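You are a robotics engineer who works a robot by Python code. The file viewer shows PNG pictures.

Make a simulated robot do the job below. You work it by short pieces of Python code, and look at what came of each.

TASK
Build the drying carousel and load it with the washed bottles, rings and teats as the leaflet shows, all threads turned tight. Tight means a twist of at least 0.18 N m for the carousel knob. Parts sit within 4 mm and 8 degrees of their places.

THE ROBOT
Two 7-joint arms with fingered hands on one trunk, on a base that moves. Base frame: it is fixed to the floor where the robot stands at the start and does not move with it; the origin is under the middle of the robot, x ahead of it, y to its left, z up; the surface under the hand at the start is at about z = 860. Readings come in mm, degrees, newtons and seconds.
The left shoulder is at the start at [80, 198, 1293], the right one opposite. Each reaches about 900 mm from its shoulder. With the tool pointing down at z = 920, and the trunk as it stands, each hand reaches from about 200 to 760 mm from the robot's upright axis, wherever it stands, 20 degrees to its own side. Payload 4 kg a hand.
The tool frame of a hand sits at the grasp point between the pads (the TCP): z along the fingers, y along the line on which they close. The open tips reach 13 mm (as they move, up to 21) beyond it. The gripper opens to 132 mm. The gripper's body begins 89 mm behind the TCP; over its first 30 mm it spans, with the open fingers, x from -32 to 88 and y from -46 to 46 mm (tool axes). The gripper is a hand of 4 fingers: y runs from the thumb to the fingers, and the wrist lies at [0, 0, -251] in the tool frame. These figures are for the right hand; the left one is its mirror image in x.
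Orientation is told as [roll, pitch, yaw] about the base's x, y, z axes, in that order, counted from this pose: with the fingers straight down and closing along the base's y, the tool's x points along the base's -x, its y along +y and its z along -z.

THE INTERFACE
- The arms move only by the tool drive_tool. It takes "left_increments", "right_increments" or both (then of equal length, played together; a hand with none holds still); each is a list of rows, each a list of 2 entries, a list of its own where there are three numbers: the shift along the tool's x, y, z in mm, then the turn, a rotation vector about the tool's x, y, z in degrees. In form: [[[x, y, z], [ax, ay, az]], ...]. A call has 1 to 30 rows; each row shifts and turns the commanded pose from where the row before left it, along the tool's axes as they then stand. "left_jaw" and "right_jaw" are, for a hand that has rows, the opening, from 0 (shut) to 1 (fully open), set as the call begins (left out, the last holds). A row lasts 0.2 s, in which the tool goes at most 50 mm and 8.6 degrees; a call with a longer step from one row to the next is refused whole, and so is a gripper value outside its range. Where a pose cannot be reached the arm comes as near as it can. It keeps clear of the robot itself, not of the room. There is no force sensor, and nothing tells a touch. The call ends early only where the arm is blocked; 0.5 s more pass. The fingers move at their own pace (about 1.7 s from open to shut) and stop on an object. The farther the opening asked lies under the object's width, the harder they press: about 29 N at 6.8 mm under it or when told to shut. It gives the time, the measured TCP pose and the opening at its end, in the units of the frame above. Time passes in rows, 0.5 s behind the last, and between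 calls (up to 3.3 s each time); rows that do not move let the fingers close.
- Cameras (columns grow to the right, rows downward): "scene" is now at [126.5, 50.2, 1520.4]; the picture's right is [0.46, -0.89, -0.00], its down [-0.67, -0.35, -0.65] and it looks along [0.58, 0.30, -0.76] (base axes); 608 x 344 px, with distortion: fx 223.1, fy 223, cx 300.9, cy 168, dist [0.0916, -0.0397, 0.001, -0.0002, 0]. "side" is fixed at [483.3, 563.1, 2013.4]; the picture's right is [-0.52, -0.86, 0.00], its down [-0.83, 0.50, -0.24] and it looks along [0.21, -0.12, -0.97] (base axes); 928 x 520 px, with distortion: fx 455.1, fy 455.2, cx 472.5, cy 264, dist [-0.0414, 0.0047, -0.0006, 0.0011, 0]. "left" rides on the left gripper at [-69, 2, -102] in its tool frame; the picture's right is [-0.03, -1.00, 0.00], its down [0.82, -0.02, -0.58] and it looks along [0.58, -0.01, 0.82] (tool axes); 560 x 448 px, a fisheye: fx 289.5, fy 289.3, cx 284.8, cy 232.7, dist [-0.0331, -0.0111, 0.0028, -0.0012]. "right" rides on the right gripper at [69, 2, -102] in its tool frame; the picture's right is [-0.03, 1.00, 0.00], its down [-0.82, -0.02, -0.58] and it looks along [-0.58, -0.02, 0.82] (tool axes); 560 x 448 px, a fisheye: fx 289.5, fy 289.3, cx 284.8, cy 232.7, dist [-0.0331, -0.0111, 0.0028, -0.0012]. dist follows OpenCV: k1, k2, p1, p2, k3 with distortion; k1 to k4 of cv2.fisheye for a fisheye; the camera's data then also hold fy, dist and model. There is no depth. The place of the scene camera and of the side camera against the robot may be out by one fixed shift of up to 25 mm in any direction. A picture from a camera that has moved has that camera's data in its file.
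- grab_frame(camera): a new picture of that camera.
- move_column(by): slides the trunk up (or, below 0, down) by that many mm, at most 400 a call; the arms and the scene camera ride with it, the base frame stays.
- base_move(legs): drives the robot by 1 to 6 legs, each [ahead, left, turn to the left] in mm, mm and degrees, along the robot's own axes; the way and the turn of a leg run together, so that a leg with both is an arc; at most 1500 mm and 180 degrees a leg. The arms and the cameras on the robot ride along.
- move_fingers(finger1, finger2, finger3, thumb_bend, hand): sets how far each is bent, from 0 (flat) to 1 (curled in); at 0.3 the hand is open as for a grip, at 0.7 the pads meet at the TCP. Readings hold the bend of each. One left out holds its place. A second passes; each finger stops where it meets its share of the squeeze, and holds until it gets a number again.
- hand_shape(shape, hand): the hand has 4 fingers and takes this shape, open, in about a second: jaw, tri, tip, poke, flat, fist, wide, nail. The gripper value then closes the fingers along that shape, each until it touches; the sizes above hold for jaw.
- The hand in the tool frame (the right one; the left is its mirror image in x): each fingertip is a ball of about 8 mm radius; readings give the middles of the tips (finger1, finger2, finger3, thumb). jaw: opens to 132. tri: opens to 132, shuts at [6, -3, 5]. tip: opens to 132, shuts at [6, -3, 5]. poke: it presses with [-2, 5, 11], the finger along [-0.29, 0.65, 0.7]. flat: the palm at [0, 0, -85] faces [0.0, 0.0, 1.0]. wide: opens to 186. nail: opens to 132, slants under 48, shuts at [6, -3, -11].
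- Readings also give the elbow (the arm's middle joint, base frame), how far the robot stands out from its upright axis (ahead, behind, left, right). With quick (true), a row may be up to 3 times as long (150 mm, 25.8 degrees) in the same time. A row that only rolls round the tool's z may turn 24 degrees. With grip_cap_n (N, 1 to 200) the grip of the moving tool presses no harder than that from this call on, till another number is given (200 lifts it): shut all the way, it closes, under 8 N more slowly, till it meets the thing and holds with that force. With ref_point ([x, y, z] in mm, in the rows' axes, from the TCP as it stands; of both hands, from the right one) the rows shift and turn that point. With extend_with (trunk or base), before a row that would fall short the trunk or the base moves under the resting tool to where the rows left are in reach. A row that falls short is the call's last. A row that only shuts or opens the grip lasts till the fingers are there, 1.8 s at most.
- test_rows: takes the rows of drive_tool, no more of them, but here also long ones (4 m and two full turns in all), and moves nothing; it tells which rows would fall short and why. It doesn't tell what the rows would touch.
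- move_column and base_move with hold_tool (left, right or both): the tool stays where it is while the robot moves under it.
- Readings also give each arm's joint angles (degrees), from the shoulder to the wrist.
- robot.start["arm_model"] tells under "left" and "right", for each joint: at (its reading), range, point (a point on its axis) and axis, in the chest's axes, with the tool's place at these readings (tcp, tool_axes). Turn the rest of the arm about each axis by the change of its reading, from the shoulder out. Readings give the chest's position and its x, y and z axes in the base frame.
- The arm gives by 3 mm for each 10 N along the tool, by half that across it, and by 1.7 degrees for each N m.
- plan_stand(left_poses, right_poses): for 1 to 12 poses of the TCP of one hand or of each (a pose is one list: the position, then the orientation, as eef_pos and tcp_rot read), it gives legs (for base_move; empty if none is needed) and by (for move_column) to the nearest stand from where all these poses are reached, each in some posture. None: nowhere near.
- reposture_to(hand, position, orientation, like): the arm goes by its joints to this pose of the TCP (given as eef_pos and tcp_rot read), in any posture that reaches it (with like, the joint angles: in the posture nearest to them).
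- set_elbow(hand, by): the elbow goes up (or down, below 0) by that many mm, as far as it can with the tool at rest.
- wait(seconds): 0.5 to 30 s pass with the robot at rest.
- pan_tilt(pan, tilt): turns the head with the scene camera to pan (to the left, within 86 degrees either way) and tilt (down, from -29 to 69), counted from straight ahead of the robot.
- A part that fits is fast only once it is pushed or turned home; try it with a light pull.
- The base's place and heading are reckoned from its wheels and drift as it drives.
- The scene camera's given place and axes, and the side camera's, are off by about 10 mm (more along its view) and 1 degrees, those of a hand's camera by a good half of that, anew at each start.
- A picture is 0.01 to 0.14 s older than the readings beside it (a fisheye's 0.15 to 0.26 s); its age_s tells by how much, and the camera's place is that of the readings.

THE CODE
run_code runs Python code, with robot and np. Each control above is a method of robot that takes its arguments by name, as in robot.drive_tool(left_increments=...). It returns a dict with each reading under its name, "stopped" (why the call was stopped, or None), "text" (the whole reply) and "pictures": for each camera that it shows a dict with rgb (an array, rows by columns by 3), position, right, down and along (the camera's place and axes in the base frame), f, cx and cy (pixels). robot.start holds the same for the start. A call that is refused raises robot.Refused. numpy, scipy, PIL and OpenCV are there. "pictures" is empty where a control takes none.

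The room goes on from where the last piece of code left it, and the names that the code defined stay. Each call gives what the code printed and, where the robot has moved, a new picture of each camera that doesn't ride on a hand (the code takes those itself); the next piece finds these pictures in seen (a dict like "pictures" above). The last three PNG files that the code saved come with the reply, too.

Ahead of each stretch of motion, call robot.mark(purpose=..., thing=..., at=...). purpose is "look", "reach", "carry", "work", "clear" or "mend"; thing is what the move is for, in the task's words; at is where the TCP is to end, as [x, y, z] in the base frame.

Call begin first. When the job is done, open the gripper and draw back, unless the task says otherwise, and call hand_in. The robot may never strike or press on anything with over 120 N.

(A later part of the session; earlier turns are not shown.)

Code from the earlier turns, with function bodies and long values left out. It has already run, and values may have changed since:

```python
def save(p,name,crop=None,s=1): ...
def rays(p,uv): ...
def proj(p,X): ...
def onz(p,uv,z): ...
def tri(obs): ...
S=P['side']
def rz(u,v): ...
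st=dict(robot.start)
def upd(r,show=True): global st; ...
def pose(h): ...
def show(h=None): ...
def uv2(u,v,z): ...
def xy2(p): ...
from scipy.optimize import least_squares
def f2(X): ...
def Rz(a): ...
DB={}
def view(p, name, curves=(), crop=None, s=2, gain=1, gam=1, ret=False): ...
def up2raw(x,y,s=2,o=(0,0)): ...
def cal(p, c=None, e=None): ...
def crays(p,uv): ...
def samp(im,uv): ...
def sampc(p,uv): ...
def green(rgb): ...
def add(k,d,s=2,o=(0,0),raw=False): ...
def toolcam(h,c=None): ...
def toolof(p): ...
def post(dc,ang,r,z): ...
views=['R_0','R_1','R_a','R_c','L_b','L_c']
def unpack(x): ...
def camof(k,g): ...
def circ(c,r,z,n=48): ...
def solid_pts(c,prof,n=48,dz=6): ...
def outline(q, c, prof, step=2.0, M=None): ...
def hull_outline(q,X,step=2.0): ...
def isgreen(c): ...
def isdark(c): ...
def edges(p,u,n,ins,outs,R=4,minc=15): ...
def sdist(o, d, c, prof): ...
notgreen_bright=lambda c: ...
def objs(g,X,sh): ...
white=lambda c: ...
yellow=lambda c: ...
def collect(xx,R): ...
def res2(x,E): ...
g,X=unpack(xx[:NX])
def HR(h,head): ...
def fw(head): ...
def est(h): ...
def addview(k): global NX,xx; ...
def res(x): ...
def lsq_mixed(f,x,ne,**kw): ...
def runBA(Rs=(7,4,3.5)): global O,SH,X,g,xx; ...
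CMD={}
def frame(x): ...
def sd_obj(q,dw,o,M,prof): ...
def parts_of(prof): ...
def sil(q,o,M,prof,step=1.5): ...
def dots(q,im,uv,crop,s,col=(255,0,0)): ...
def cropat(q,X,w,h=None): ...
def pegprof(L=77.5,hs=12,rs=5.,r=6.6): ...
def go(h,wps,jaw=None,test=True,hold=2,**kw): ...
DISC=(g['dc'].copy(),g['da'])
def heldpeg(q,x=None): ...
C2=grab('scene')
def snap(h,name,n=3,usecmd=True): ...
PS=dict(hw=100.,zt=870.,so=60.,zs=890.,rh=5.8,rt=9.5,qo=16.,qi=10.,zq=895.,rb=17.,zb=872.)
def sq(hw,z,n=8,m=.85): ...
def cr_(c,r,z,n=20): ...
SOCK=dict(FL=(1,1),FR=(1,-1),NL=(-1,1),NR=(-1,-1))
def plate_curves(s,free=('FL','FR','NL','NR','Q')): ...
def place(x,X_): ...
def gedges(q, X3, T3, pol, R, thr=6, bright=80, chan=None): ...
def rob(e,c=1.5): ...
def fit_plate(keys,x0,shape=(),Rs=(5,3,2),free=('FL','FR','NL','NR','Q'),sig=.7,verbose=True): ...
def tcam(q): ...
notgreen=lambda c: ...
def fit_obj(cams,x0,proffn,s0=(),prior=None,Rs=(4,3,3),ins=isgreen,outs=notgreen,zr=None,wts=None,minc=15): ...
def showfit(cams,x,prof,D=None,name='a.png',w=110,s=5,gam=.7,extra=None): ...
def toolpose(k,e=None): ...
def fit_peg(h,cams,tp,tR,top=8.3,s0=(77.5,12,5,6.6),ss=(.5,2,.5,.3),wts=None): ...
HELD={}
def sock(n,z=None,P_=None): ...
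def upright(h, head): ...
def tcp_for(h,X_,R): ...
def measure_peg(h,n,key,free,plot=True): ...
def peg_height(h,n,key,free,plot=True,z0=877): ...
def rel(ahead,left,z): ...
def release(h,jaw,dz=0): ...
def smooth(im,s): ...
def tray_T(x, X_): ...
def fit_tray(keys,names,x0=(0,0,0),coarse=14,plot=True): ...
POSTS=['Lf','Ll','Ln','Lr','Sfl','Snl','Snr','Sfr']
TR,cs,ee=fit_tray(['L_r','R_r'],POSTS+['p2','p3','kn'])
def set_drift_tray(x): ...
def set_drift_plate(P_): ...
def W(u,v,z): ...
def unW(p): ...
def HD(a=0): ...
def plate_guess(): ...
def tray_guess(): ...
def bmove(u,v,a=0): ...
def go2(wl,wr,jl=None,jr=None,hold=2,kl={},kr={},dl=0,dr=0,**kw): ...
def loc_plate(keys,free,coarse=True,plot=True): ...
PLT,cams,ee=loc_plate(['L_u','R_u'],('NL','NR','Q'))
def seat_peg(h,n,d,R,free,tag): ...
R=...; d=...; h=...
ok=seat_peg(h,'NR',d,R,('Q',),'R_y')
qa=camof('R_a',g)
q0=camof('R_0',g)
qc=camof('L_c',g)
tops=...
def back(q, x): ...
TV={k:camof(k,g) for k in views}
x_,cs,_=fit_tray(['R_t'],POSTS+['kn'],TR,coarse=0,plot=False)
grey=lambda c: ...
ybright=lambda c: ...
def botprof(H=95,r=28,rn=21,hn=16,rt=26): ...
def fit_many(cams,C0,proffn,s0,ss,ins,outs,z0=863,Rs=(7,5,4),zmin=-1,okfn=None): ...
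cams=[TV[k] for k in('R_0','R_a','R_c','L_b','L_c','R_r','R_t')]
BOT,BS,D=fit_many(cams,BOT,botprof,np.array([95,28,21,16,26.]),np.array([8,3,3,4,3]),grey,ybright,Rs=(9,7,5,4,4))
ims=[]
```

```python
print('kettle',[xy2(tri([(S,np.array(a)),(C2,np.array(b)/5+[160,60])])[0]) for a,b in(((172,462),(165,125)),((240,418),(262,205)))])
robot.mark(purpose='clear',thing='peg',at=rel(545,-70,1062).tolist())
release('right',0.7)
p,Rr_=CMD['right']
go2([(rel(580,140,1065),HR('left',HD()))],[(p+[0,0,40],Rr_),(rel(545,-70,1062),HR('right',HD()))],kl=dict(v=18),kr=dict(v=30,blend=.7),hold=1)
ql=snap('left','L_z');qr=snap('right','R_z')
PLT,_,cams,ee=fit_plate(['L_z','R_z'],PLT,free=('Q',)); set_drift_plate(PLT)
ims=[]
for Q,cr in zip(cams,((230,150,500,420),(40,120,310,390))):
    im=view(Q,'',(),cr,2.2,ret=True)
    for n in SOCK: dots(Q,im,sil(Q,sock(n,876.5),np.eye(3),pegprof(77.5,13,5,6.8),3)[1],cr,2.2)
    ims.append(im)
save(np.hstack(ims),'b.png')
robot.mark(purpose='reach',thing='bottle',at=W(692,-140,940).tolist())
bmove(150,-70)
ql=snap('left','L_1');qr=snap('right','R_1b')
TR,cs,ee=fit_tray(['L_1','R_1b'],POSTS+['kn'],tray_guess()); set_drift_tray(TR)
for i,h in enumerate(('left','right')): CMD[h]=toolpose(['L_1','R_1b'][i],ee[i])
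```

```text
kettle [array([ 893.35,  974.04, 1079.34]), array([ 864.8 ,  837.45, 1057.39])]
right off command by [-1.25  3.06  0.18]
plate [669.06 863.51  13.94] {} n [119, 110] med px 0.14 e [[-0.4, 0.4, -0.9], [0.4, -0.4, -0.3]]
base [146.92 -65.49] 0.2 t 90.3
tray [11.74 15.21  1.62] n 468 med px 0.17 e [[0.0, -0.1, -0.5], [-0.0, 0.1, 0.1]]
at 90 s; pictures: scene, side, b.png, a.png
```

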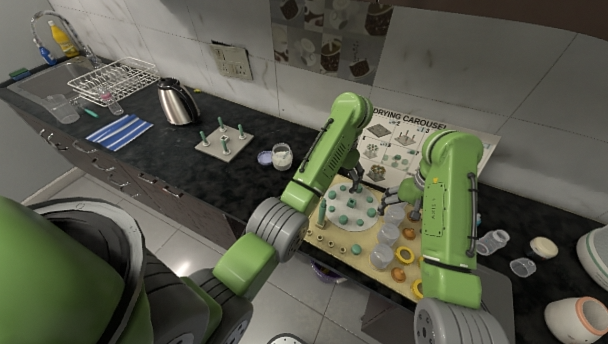

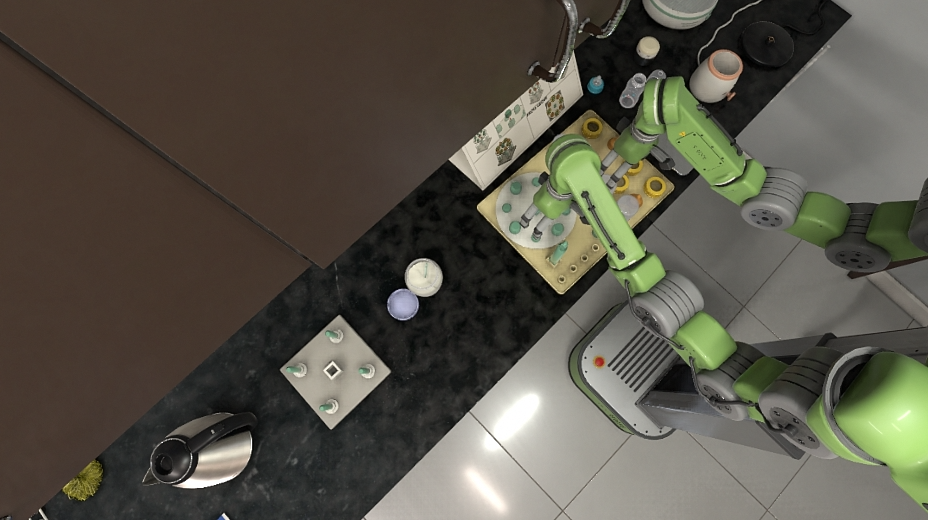

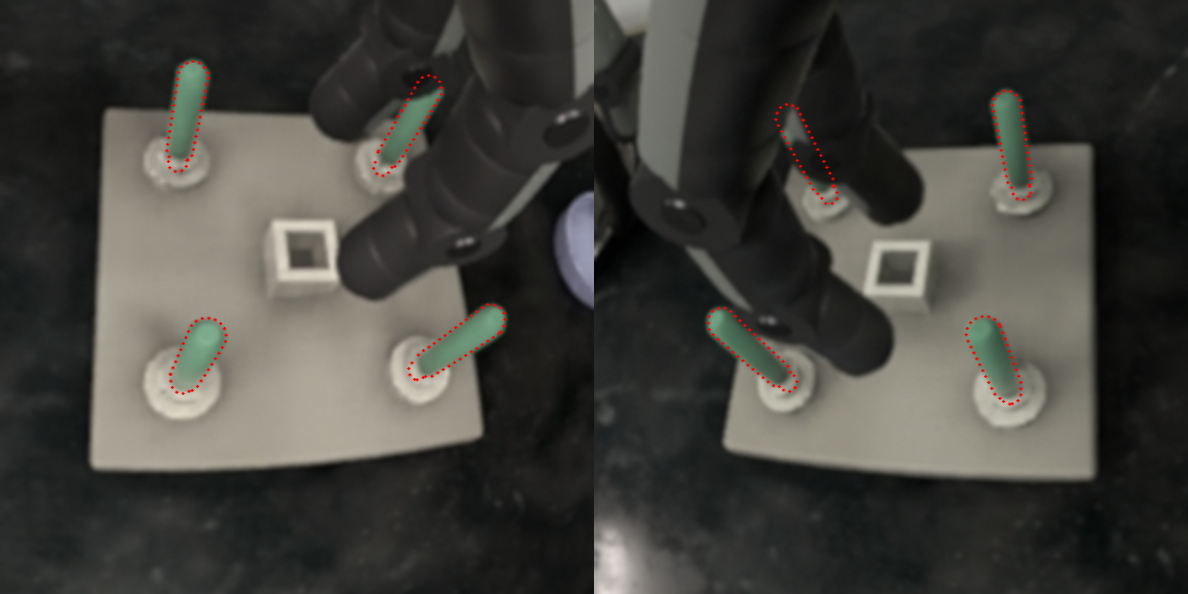

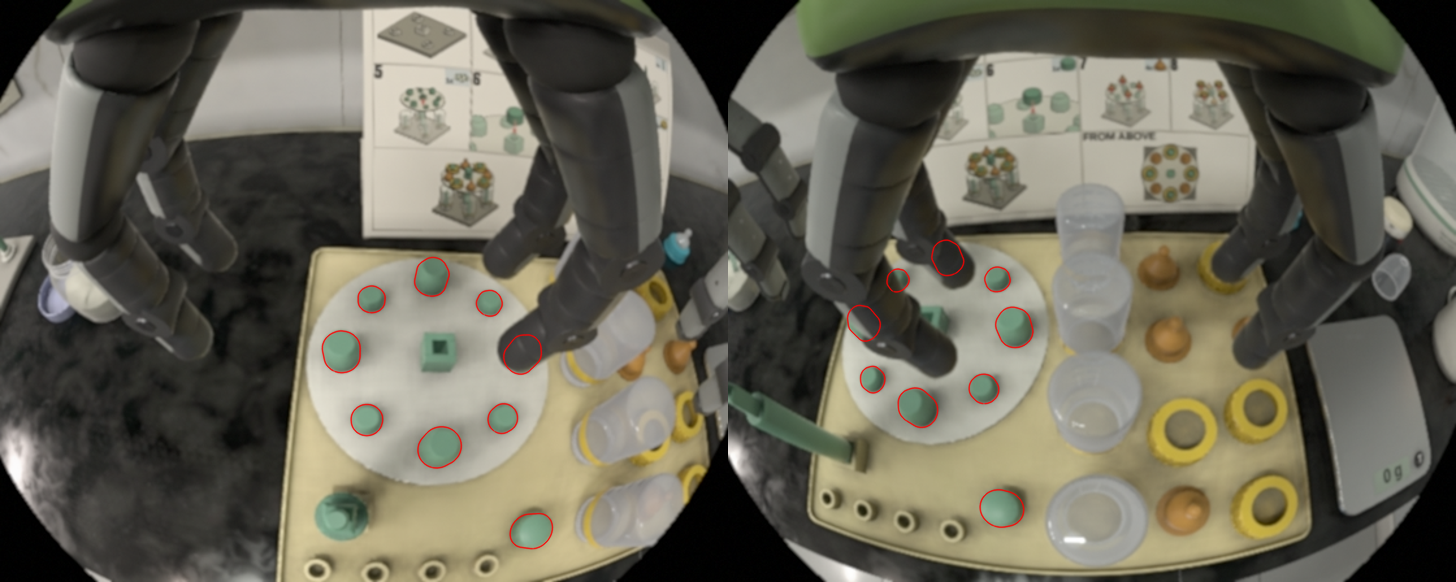

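```python
TV['L_1']=back(cs[0],TR);TV['R_1b']=back(cs[1],TR)
BS[2]=20
bt=[tray_T(TR,np.r_[b,863]) for b in BOT]
ZG=76.5   # TCP height over the bottle's mouth
h='right';R=HR(h,HD()); t=bt[1]+[0,0,ZG]
robot.mark(purpose='reach',thing='bottle',at=t.tolist())
go(h,[(t+[0,0,60],R),(t,R)],v=25); show(h)
q=snap(h,'R_2'); x,cs,ee=fit_tray(['R_2'],POSTS+['kn'],TR,coarse=0,plot=False)
tp,tR=toolpose('R_2',ee[0]); b=tray_T(x,np.r_[BOT[1],863]); print('bottle in tool',tR.T@(b-tp))
im=view(cs[0],'',(),(100,60,460,400),2.2,ret=True); dots(cs[0],im,sil(cs[0],b,np.eye(3),botprof(*BS),4)[1],(100,60),2.2); save(im,'a.png')
```

```text
right [722.2, 40.9, 939.8] [0.0, 0.1, 15.1] w 93.0 q [-15.6, 13.6, 29.2, 66.4, 125.7, 140.4, 50.8] el [460.6, -111.8, 1128.1]
t 92.9 base [172.5, -31.8, 14.2] chest [180.5, -28.6, 1389.6]
tray [12.23 19.99  1.85] n 189 med px 0.14 e [[0.0, -0.0, -0.2]]
bottle in tool [-2.04  3.06 76.74]
at 93 s; pictures: scene, side, a.png
```

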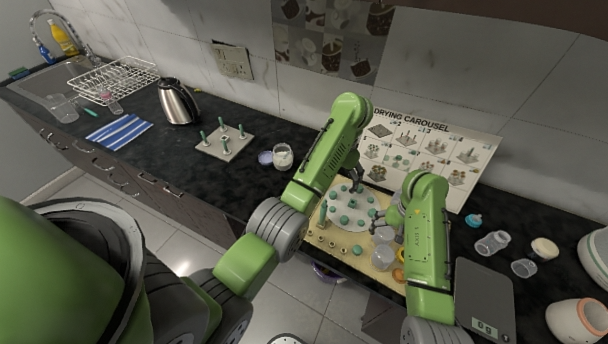

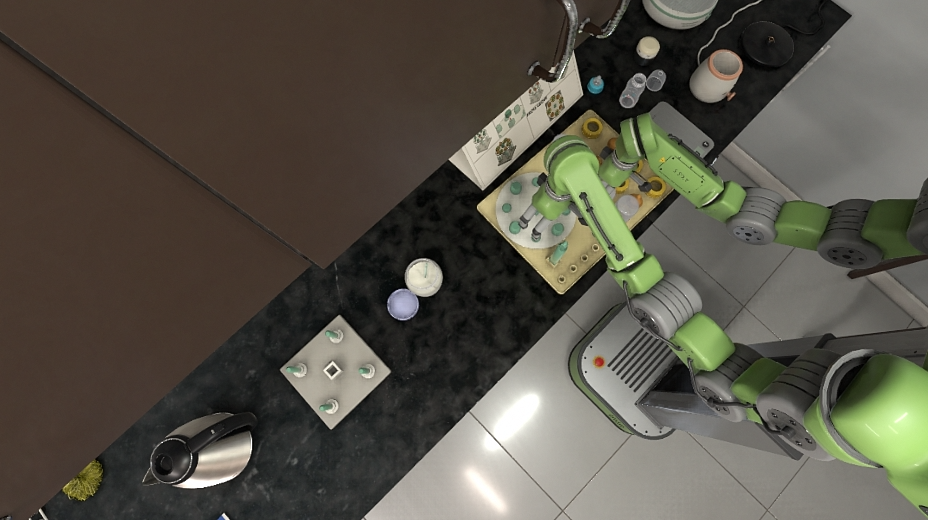

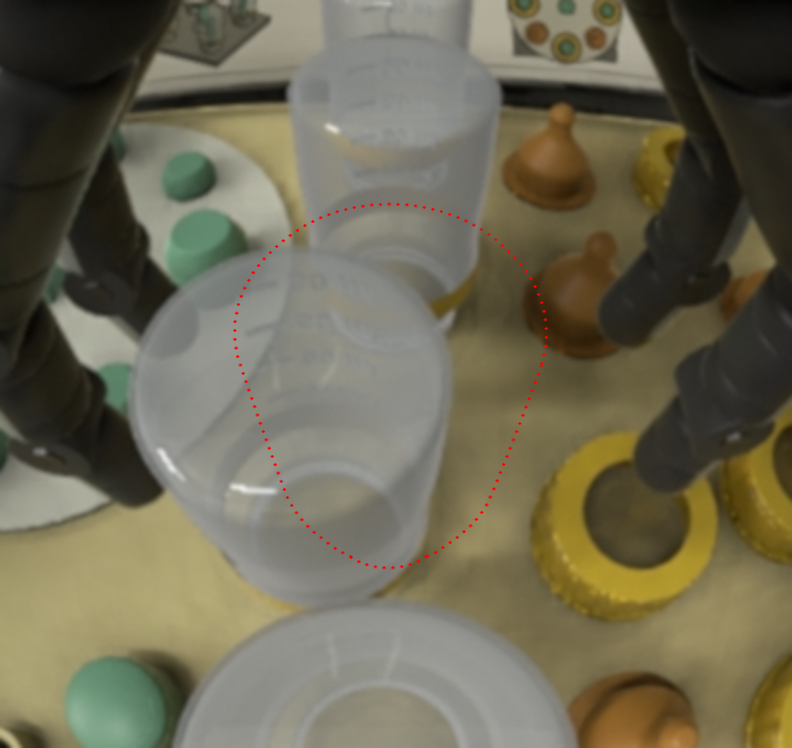

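```python
ims=[]
for k,cr in(('R_1b',(200,130,380,440)),('L_1',(400,138,560,448))):
    q=TV[k]; im=view(q,'',(),cr,2.4,ret=True)
    for b in BOT: dots(q,im,sil(q,np.r_[b,863],np.eye(3),botprof(*BS),4)[1],cr,2.4)
    ims.append(im)
q=snap('left','L_3'); cr=(360,138,560,448); im=view(q,'',(),cr,2.4,ret=True)
for b in bt: dots(q,im,sil(q,b,np.eye(3),botprof(*BS),4)[1],cr,2.4)
ims.append(im)
save(np.hstack(ims),'a.png'); show(); print(st['right_fingertips'],CMD['right'][0],t)
```

```text
left off command by [-1.14  3.23 -0.88]
left [701.1, 254.7, 1063.1] [0.1, 0.0, -166.9] w 93.0 q [-6.2, 12.4, 62.5, 41.1, 112.9, 156.2, 27.7] el [410.4, 211.1, 1214.1]
right [722.2, 40.9, 939.8] [0.0, 0.1, 15.1] w 93.0 q [-15.6, 13.6, 29.2, 66.4, 125.7, 140.4, 50.8] el [460.6, -111.8, 1128.1]
t 92.9 base [172.5, -31.8, 14.2] chest [180.5, -28.6, 1389.6]
[[18.0, 54.1, 4.7], [-18.3, 53.9, 5.6], [-18.3, -54.4, 5.1], [18.5, -53.7, 4.5]] [722.22  38.52 939.5 ] [722.22  38.52 939.5 ]
at 93 s; pictures: a.png
```

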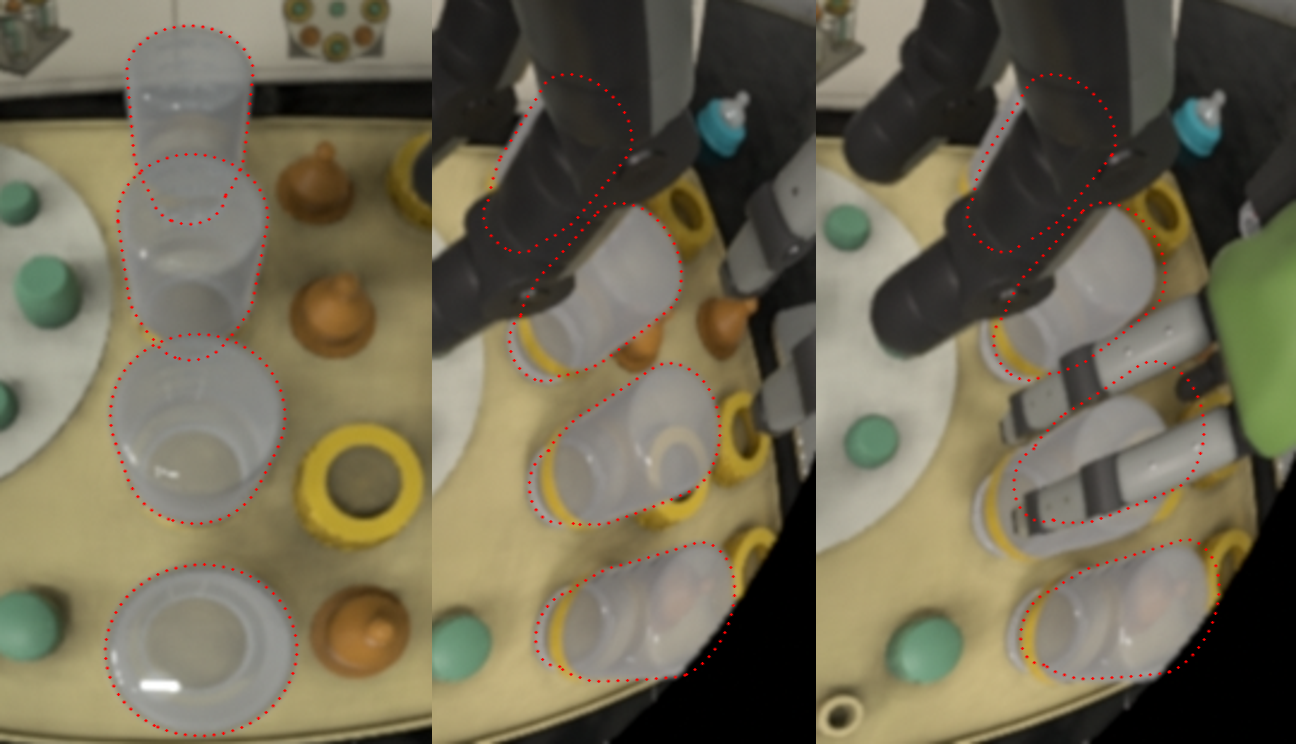

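```python
def fit_bottle(q,o0,zfix=863,Rs=(12,8,5,4),tilt=.3,outs=None,sxy=20,sz=.3):
    outs=outs or ybright
    prior=lambda x:np.r_[(x[:2]-o0[:2])/sxy,(x[2]-zfix)/sz,x[3:5]/tilt]
    return fit_obj([q],np.r_[o0[:2],zfix,0,0],lambda:botprof(*BS),(),prior,Rs=Rs,ins=grey,outs=outs)
top=onz(cs[0],up2raw(292,375,2.2,(100,60)),959.6)[0]
xb,D=fit_bottle(cs[0],top,Rs=(6,4,4)); print(xb,'in tool',tR.T@(xb[:3]-tp),len(D[0][1]))
showfit([cs[0]],xb,botprof(*BS),D,w=220,s=3,gam=1)
```

```text
[707.84  56.89 863.02  -0.21  -0.2 ] in tool [ 9.35 20.44 76.71] 152
at 93 s; pictures: a.png
```

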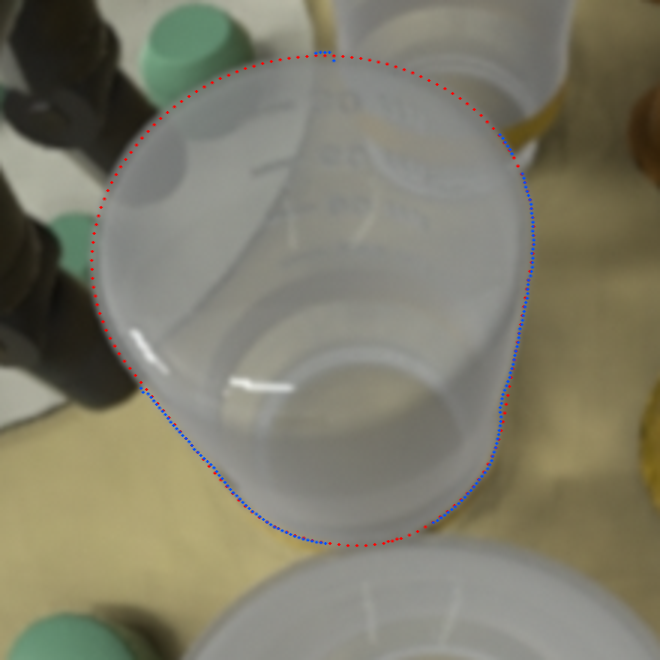

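```python
def grip(h,jaw=0,cap=None,rows=1):
    a={h+'_increments':[[[0,0,0],[0,0,0]]]*rows,h+'_jaw':jaw}
    if cap: a['grip_cap_n']=cap
    upd(robot.drive_tool(**a)); print('grip',st[h+'_grip_width'],st[h+'_fingertips'])
d=xb[:3]+[0,0,ZG]-tp; d[2]=0; t=CMD[h][0]+d
robot.mark(purpose='mend',thing='bottle',at=t.tolist())
go(h,[(t,R)],v=10,hold=0)
robot.mark(purpose='reach',thing='bottle',at=t.tolist())
grip(h,0,20)
q=snap(h,'R_3'); tp,tR=toolpose('R_3')
anyout=lambda c:ybright(c)|(c.max(-1)<70)|isgreen(c)
xb,D=fit_bottle(q,tp,Rs=(6,4,4),outs=anyout,tilt=1.5,sz=1); print(xb,'in tool',tR.T@(xb[:3]-tp),len(D[0][1]))
showfit([q],xb,botprof(*BS),D,w=260,s=2.5,gam=1)
```

```text
grip 37.8 [[18.1, 26.2, 4.9], [-18.1, 25.2, 5.6], [-18.4, -26.4, 5.9], [18.6, -26.8, 5.7]]
[708.1   56.99 864.3    0.16  -0.62] in tool [-0.21  0.23 75.7 ] 197
at 97 s; pictures: scene, side, a.png
```

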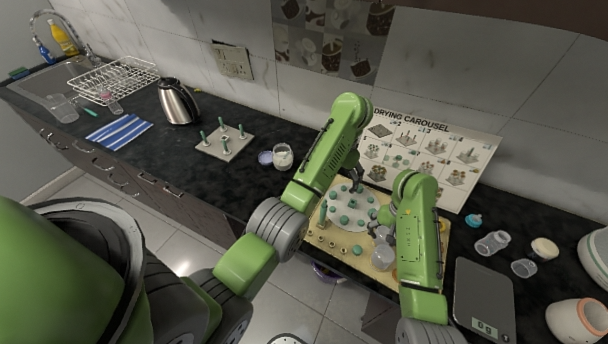

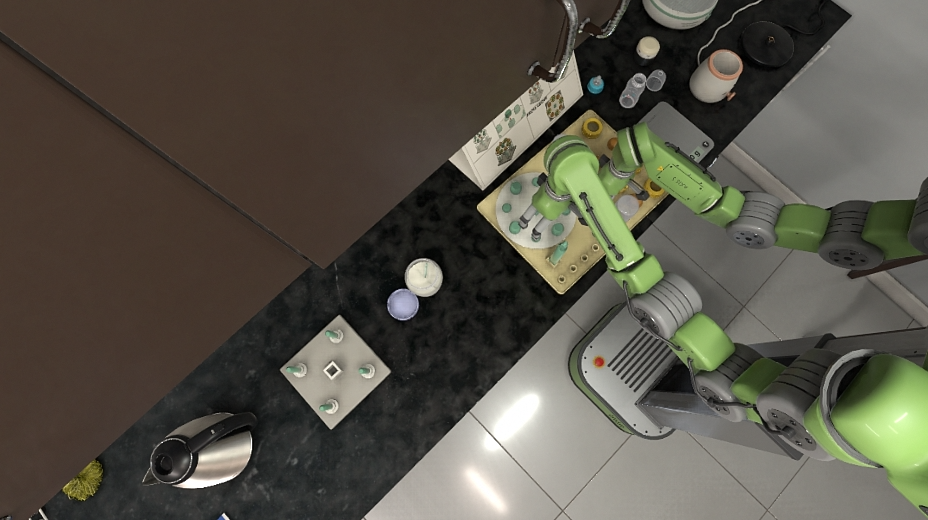

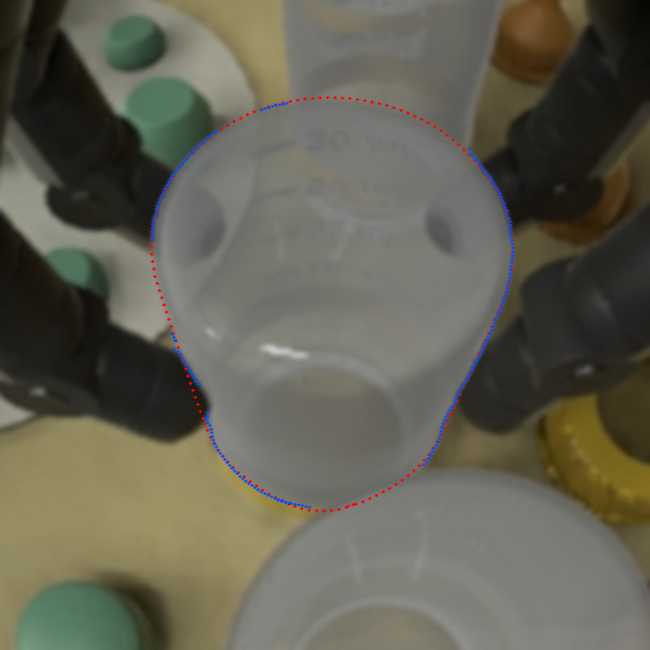

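```python
HELD['right']=(tR.T@(xb[:3]-tp),tR.T@frame(xb)[1][:,2])
TR=x.copy(); set_drift_tray(TR); bt=[tray_T(TR,np.r_[b,863]) for b in BOT]
CMD['left']=toolpose('L_3')
Rl=HR('left',HD()); tl=bt[0]+[0,0,ZG]
robot.mark(purpose='reach',thing='bottle',at=tl.tolist())
go2([(W(690,-60,1040),Rl),(tl+[0,0,62],Rl),(tl,Rl)],[(t+[0,0,60],R),(W(730,-290,1062),R)],kl=dict(v=28,blend=.7),kr=dict(v=30,blend=.7),dl=3)
show(); print(st['right_fingertips'])
q=snap('left','L_4'); tp,tR=toolpose('L_4')
xb,D=fit_bottle(q,tl,Rs=(8,5,4)); print(xb,'in tool',tR.T@(xb[:3]-tp),len(D[0][1]))
qr=snap('right','R_4')
a=showfit([q],xb,botprof(*BS),D,None,w=300,s=2,gam=1); o=DB['R_4']['tp']+DB['R_4']['tR']@HELD['right'][0]
b=showfit([qr],np.r_[o,0,0],botprof(*BS),None,None,w=300,s=2,gam=1); save(np.hstack([a,b]),'a.png')
```

```text
left [650.4, 25.6, 941.3] [-0.1, 0.1, -164.6] w 93.0 q [-33.9, 10.1, 32.5, 67.9, 123.7, 142.9, 68.7] el [366.7, 125.1, 1116.7]
right [800.5, -85.8, 1063.3] [-0.3, 0.0, 15.2] w 37.8 q [1.4, 16.5, 55.7, 45.4, 107.6, 161.6, 15.8] el [516.2, -149.9, 1207.3]
t 101.7 base [172.5, -31.8, 14.2] chest [180.6, -30.1, 1384.3]
[[18.1, 26.2, 4.9], [-18.1, 25.2, 5.6], [-18.5, -26.1, 5.3], [18.6, -26.8, 5.7]]
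[646.4   28.76 863.72   0.08  -0.45] in tool [-2.15 -2.59 76.81] 257
right off command by [0.89 4.1  1.17]
at 102 s; pictures: scene, side, a.png
```

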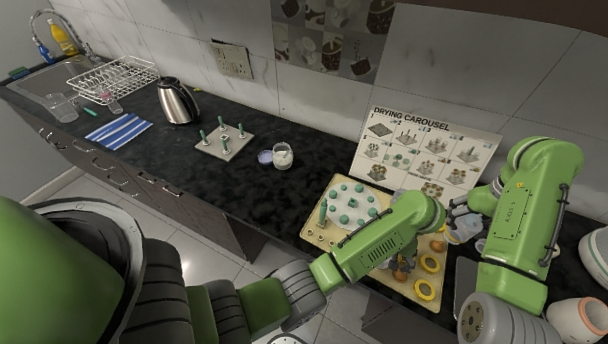

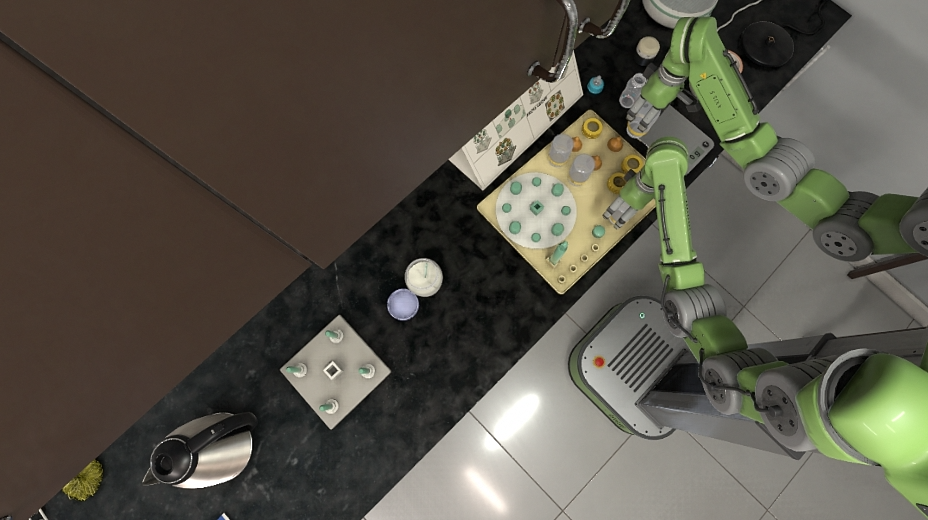

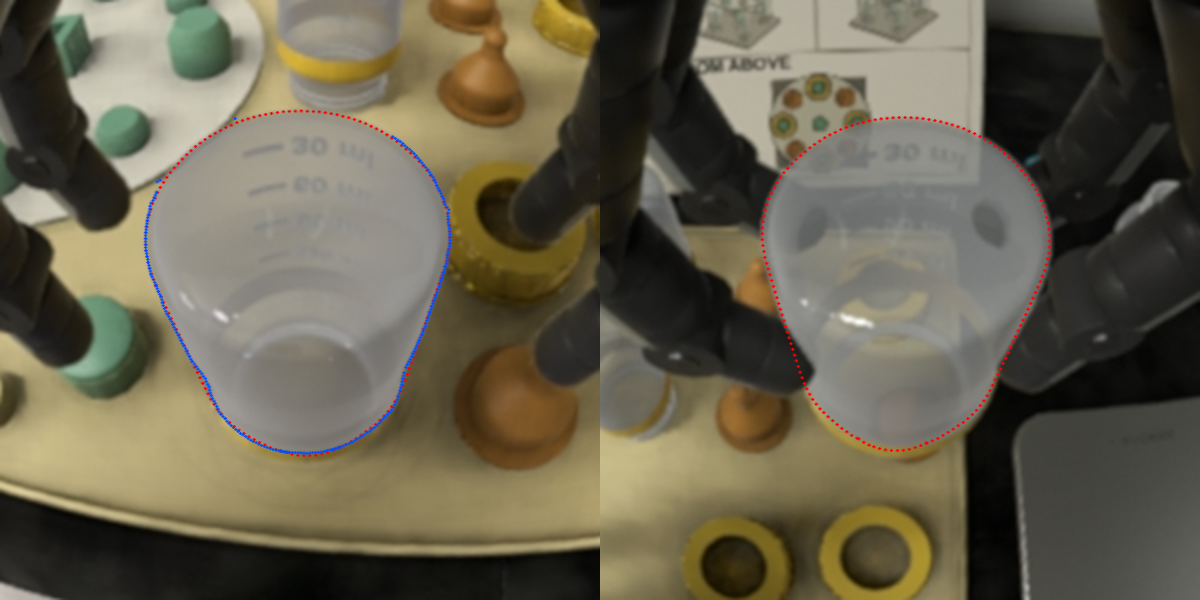

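```python
h='left'; d=xb[:3]-tp; d[2]=0; tl=CMD[h][0]+d
go(h,[(tl,Rl)],jaw=0,grip_cap_n=20,hold=5,test=False); print(st['left_grip_width'],st['left_fingertips'])
q=snap('left','L_5'); tp,tR=toolpose('L_5')
xb,D=fit_bottle(q,tp,Rs=(6,4,4),outs=anyout,tilt=1.5,sz=1); print(xb,'in tool',tR.T@(xb[:3]-tp),len(D[0][1]))
HELD['left']=(tR.T@(xb[:3]-tp),tR.T@frame(xb)[1][:,2])
assert 33<st['left_grip_width']<42
robot.mark(purpose='carry',thing='bottles',at=W(825,745,1062).tolist())
go(h,[(tl+[0,0,55],Rl),(W(690,-60,1045),Rl),(W(732,50,1062),Rl)],v=35,blend=.7,hold=0)
bmove(245,625)
upd(robot.wait(seconds=.5))
ql=snap('left','L_6');qr=snap('right','R_6')
PLT,cams,ee=loc_plate(['L_6','R_6'],('Q',)); set_drift_plate(PLT); show()
```

```text
55.1 [[-18.2, 34.8, 5.5], [18.2, 32.3, 5.3], [17.8, -34.9, 6.3], [-17.5, -37.1, 4.7]]
[646.75  28.92 864.28   0.05  -0.5 ] in tool [ 0.32 -0.34 75.7 ] 245
Traceback (most recent call last):
  File "code53", line 7, in <module>
    assert 33<st['left_grip_width']<42
           ^^^^^^^^^^^^^^^^^^^^^^^^^^^
AssertionError
at 104 s; pictures: scene, side
```

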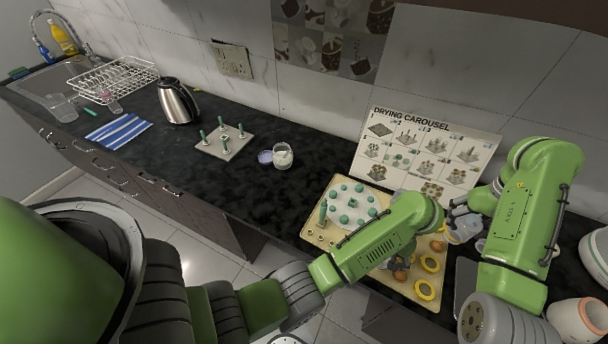

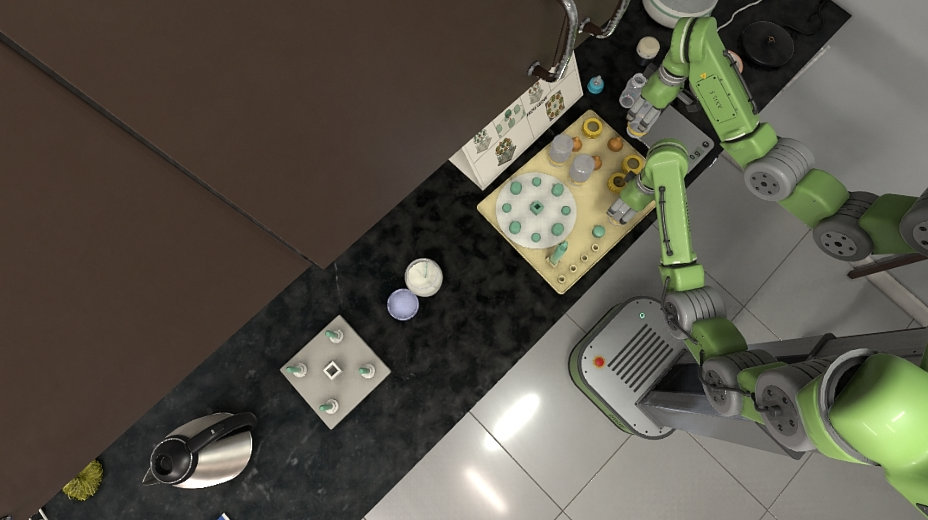

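```python
grip('left',0,20)
q=snap('left','L_5'); tp,tR=toolpose('L_5')
xb,D=fit_bottle(q,tp,Rs=(6,4,4),outs=anyout,tilt=1.5,sz=1); print(xb,'in tool',tR.T@(xb[:3]-tp),len(D[0][1]))
HELD['left']=(tR.T@(xb[:3]-tp),tR.T@frame(xb)[1][:,2])
assert 33<st['left_grip_width']<42
robot.mark(purpose='carry',thing='bottles',at=W(825,745,1062).tolist())
go(h,[(tl+[0,0,55],Rl),(W(690,-60,1045),Rl),(W(732,50,1062),Rl)],v=35,blend=.7,hold=0)
bmove(245,625)
upd(robot.wait(seconds=.5))
ql=snap('left','L_6');qr=snap('right','R_6')
PLT,cams,ee=loc_plate(['L_6','R_6'],('Q',)); set_drift_plate(PLT); show()
```

```text
grip 39.1 [[-17.8, 26.2, 5.2], [18.4, 23.6, 4.0], [18.3, -27.0, 5.4], [-18.8, -27.5, 5.2]]
[646.91  28.76 865.2   -0.23  -1.38] in tool [ 0.47 -0.13 74.71] 245
base [243.55 627.73] 0.3 t 111.8
plate [655.75 875.17  14.9 ] {} n [104, 116] med px 0.12 e [[0.3, 0.6, 0.2], [-0.3, -0.6, 0.2]]
left [620.4, 940.6, 1061.7] [0.0, 0.1, -163.7] w 39.1 q [-8.4, 16.0, 56.0, 44.7, 111.3, 157.9, 30.7] el [332.6, 904.4, 1210.1]
right [716.4, 620.2, 1063.5] [-0.2, 0.1, 16.1] w 38.3 q [1.4, 16.4, 54.3, 46.7, 108.2, 160.9, 16.4] el [429.0, 550.2, 1206.4]
t 112.3 base [87.3, 665.2, 15.7] chest [95.2, 666.6, 1389.9]
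at 112 s; pictures: scene, side, a.png
```

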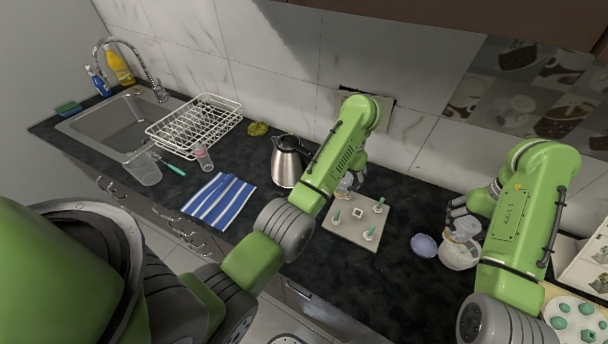

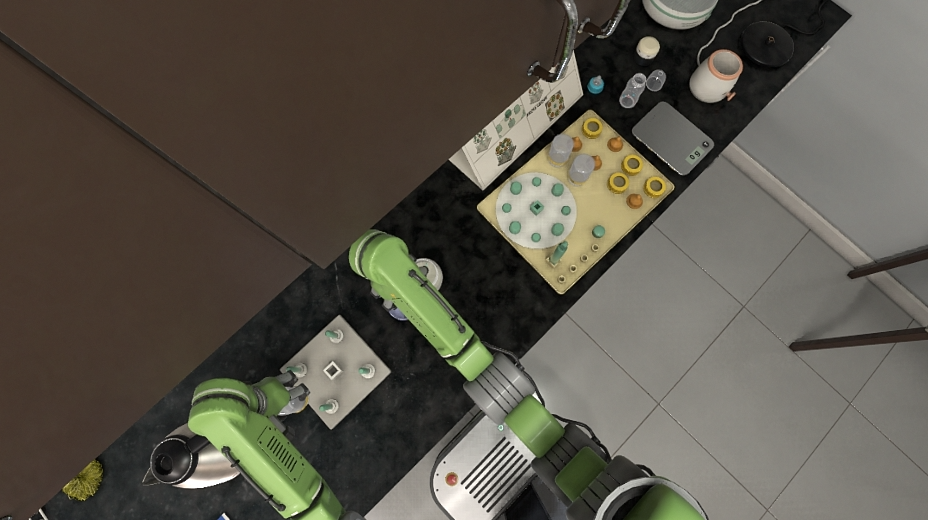

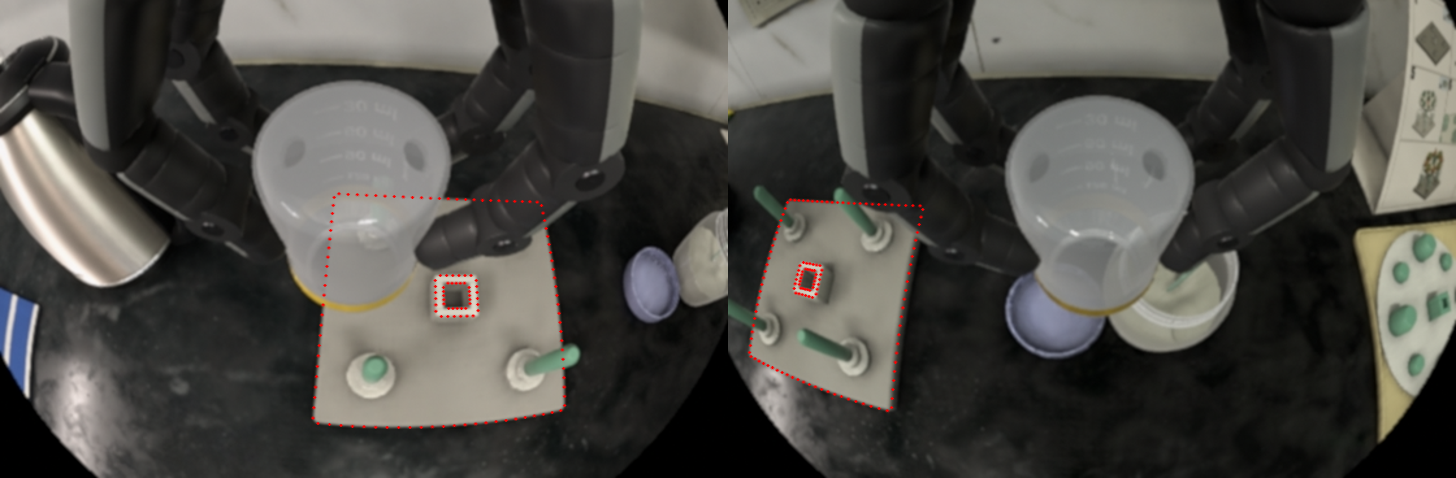

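```python
def bandprof(): return [(0,20),(16,20),(16.5,BAND[0]),(BAND[1],BAND[0])]
band=lambda c:((c[...,0]-c[...,2])>0.3*c[...,0])
# band size from the standing bottles
def band_edges(q,o,M,r,z,R=4):
    X3,T3=cr_((0,0),r,z,90); Xw=X3@M.T+o; Tw=T3@M.T
    near=((X3@M.T)@(q['position']-o))[:,None][:,0]; dn=(X3@M.T)[:,:2]@((q['position']-o)[:2]/np.linalg.norm((q['position']-o)[:2]))/r
    ch=(q['rgb'][...,0]-q['rgb'][...,2])/(q['rgb'][...,0]+20)*200
    m,n,ok=gedges(q,Xw,Tw,-np.ones(90),R,thr=4,bright=-99,chan=ch); ok&=dn>0.35
    return X3[ok],m[ok],n[ok]
def held_bottle(h,q,tp,tR,plot=False):
    o0=tp+tR@HELD[h][0]
    def prior(x):
        o,M=frame(x); l=M.T@(tp+tR@[0,0,5.5]-o); return np.r_[l[:2]/.5,(l[2]-71)/1.,x[3:5]/3]
    x,D=fit_obj([q],np.r_[o0,0,0],lambda:botprof(*BS),(),prior,Rs=(5,4),ins=grey,outs=lambda c:(c.max(-1)<75)|ybright(c),zr=(40,200))
    return x,D
ims=[]
for i,(h,k) in enumerate((('left','L_6'),('right','R_6'))):
    tp,tR=toolpose(k,ee[i]); CMD[h]=(tp,tR)
    x,D=held_bottle(h,cams[i],tp,tR); print(h,tR.T@(x[:3]-tp),x[3:5])
    k0={'left':'L_5','right':'R_3'}[h]
    ims+=[view(cal(DB[kk]),'',(),(200,130,360,340),2,ret=True) for kk in(k0,k)]
save(np.hstack(ims),'b.png')
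for h in HELD: HELD[h]=(np.array([0,0,75.7]),np.array([0,0,-1.]))
h='left'; R=HR(h,HD()); t=tcp_for(h,sock('FL',897),R)
robot.mark(purpose='carry',thing='bottle',at=(t-[0,0,26]).tolist())
go(h,[(t+[0,0,80],R),(t,R)],v=22,blend=.5); show(h)
q=snap(h,'L_7'); Pn,_,cs,e=fit_plate(['L_7'],PLT,free=('Q',)); tp,tR=toolpose('L_7',e[0])
x,D=held_bottle(h,cs[0],tp,tR); print('mouth',tR.T@(x[:3]-tp),x[3:5],'seat minus mouth',sock('FL',871,Pn)-(tp+tR@HELD[h][0]))
showfit(cs,x,botprof(*BS),D,w=260,s=3,gam=1,extra=np.vstack([place(Pn,plate_curves(PS,('Q',))[0]),circ(sock('FL',871,Pn),17,871,24)]))
```

```text
left [ 2.86 -0.86 74.91] [ 0.89 -2.61]
right [-4.62 -0.   74.78] [ 0.93 -3.74]
left [697.5, 948.1, 972.5] [0.1, 0.0, -164.5] w 39.8 q [-8.6, 43.0, 14.3, 43.8, 135.8, 125.8, 54.2] el [386.3, 909.8, 1201.9]
t 115.7 base [87.3, 665.2, 15.7] chest [95.9, 666.0, 1386.1]
plate [656.18 874.2   14.94] {} n [83] med px 0.11 e [[0.0, 0.0, -0.8]]
mouth [ 2.93 -0.87 74.69] [ 0.67 -2.7 ] seat minus mouth [  0.96  -0.83 -25.13]
at 116 s; pictures: scene, side, b.png, a.png
```

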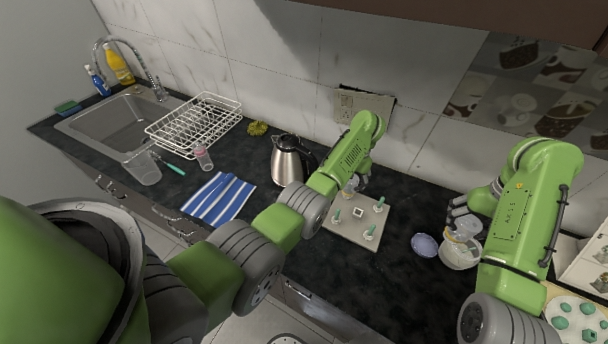

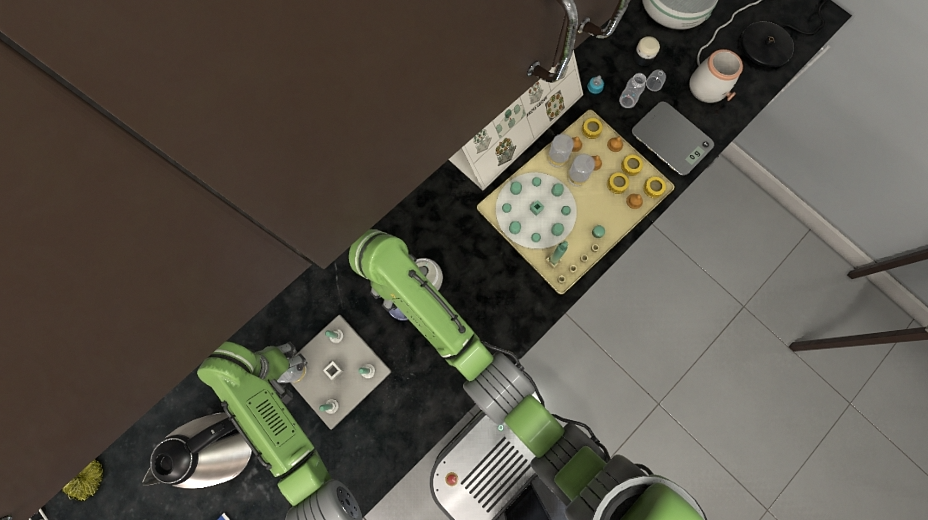

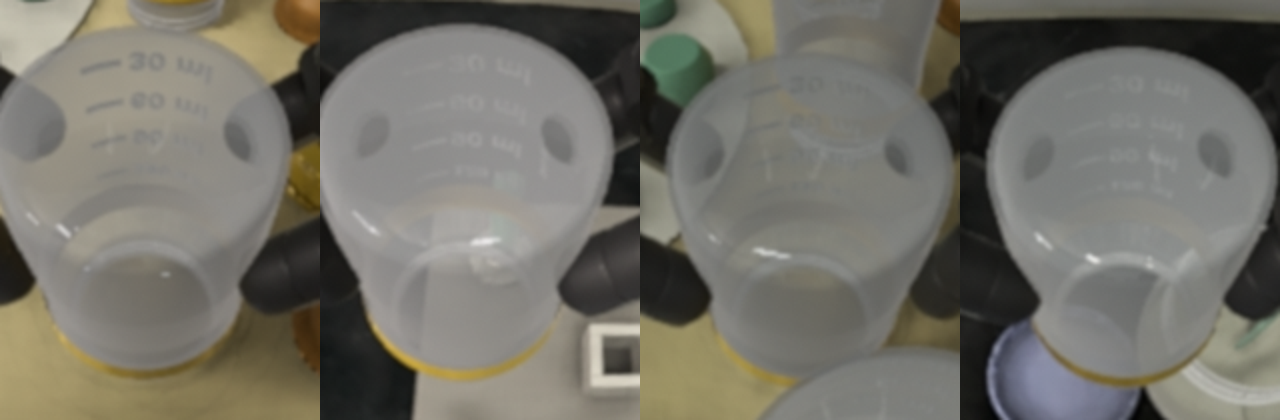

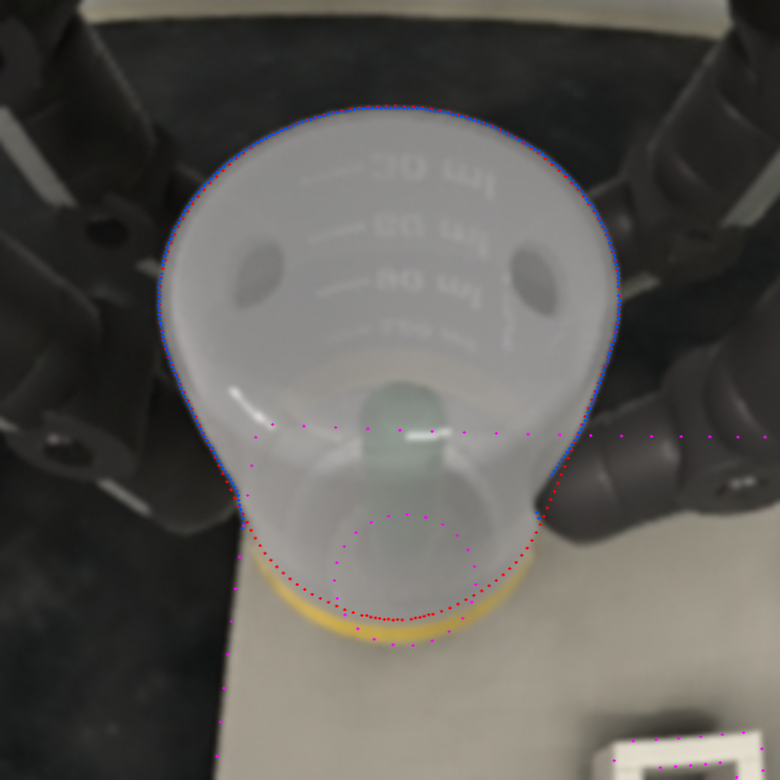

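```python
def zc(h):
    ps=[toolof(dict(robot.grab_frame(camera=h)['pictures'][h],h=h))[0],pose(h)[0]]; return np.mean(ps,0)
d=sock('FL',871,Pn)-(tp+tR@HELD[h][0]); t0=CMD[h][0]+d; off=zc(h)-CMD[h][0]
go(h,[(t0+[0,0,15],R),(t0+[0,0,-3.5],R)],v=5); print('lag',zc(h)-CMD[h][0]-off,st[h+'_fingertips'])
q=snap(h,'L_8',usecmd=False); Pn,_,cs,e=fit_plate(['L_8'],PLT,free=('Q',),sig=1.2); tp,tR=toolpose('L_8',e[0])
print('seat minus mouth',sock('FL',871,Pn)-(tp+tR@HELD[h][0]))
qr=snap('right','R_8')
save(np.hstack([view(cal(DB['L_8']),'',(),(180,130,380,350),3,ret=True),view(qr,'',(),(0,170,140,324),220*3/154,ret=True)[:660]]),'a.png')
```

```text
lag [ 1.   -1.76  6.88] [[-17.8, 26.2, 5.2], [17.5, 23.5, 3.8], [17.7, -25.9, 5.3], [-19.2, -26.6, 4.2]]
plate [655.37 872.73  14.89] {} n [82] med px 0.12 e [[0.0, 0.0, -1.1]]
seat minus mouth [-1.45  0.26 -3.05]
at 118 s; pictures: scene, side, a.png
```

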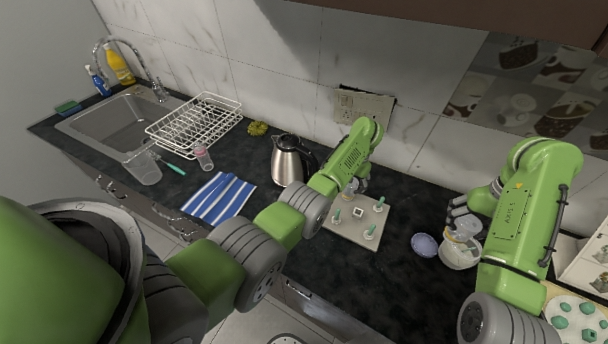

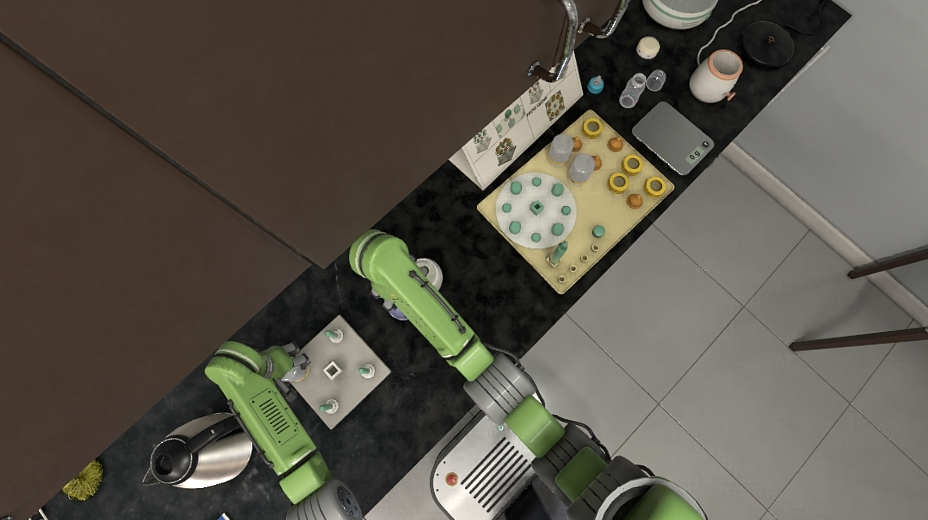

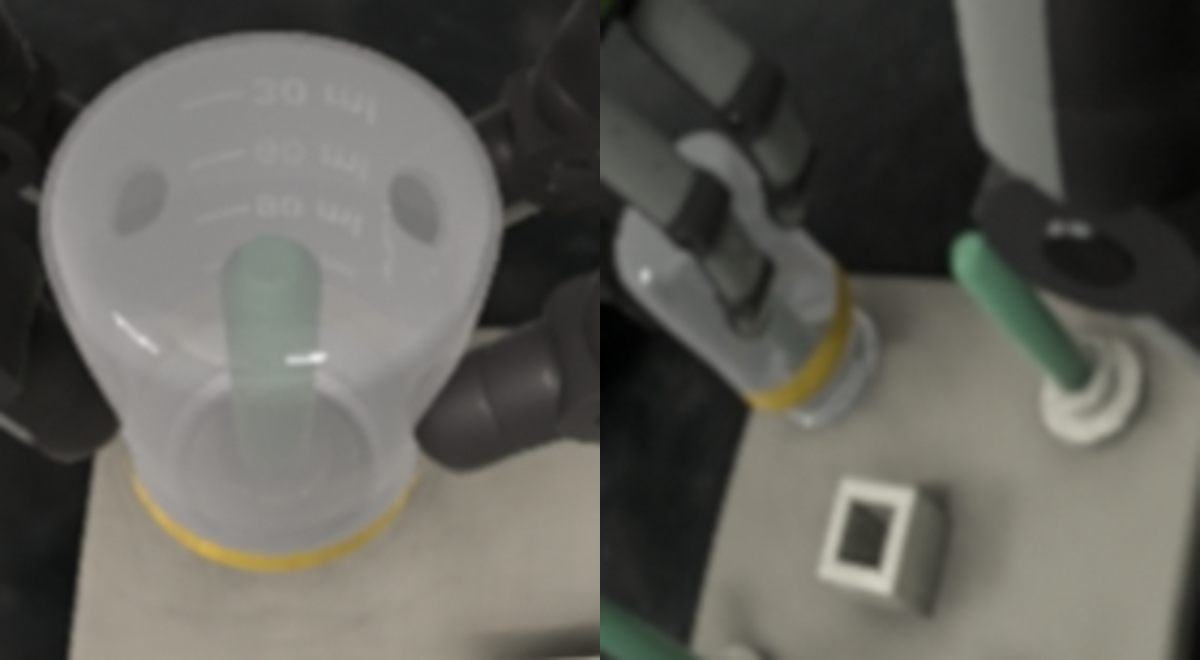

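```python
Pn2,_,cs2,e2=fit_plate(['R_8'],PLT,free=('Q',)); q=cs2[0]
ims=[]
s_=sock('FL',871,Pn2); cr=cropat(q,[s_+[0,0,10]],48); im=view(q,'',(),cr,10,ret=True,gam=.8)
dots(q,im,proj(q,circ(s_,20,871,40)),cr,10); dots(q,im,proj(q,circ(s_,20,875,40)),cr,10,(0,0,255)); ims.append(im)
s_=sock('FR',871,Pn2); cr=cropat(q,[s_+[0,0,10]],48); im=view(q,'',(),cr,10,ret=True,gam=.8)
dots(q,im,proj(q,circ(s_,17,871,40)),cr,10); dots(q,im,proj(q,circ(s_,17,875,40)),cr,10,(0,0,255)); ims.append(im)
q=TV['R_c'];
qq=cal(DB['R_x']); Pn3,_,cs3,_=fit_plate(['R_x'],np.array([670.03,863.32,13.86]),free=('NR','Q')); q=cs3[0]
s_=sock('NR',871,Pn3); cr=cropat(q,[s_+[0,0,10]],60); im=view(q,'',(),cr,8,ret=True,gam=1.3)
dots(q,im,proj(q,circ(s_,17,871,40)),cr,8); dots(q,im,proj(q,circ(s_,17,875,40)),cr,8,(0,0,255)); ims.append(im)
save(np.hstack(ims),'a.png')
```

```text
plate [655.96 875.44  14.75] {} n [106] med px 0.18 e [[-0.0, 0.0, 0.7]]
plate [670.03 863.32  13.86] {} n [96] med px 0.29 e [[0.0, 0.0, -0.6]]
at 118 s; pictures: a.png
```

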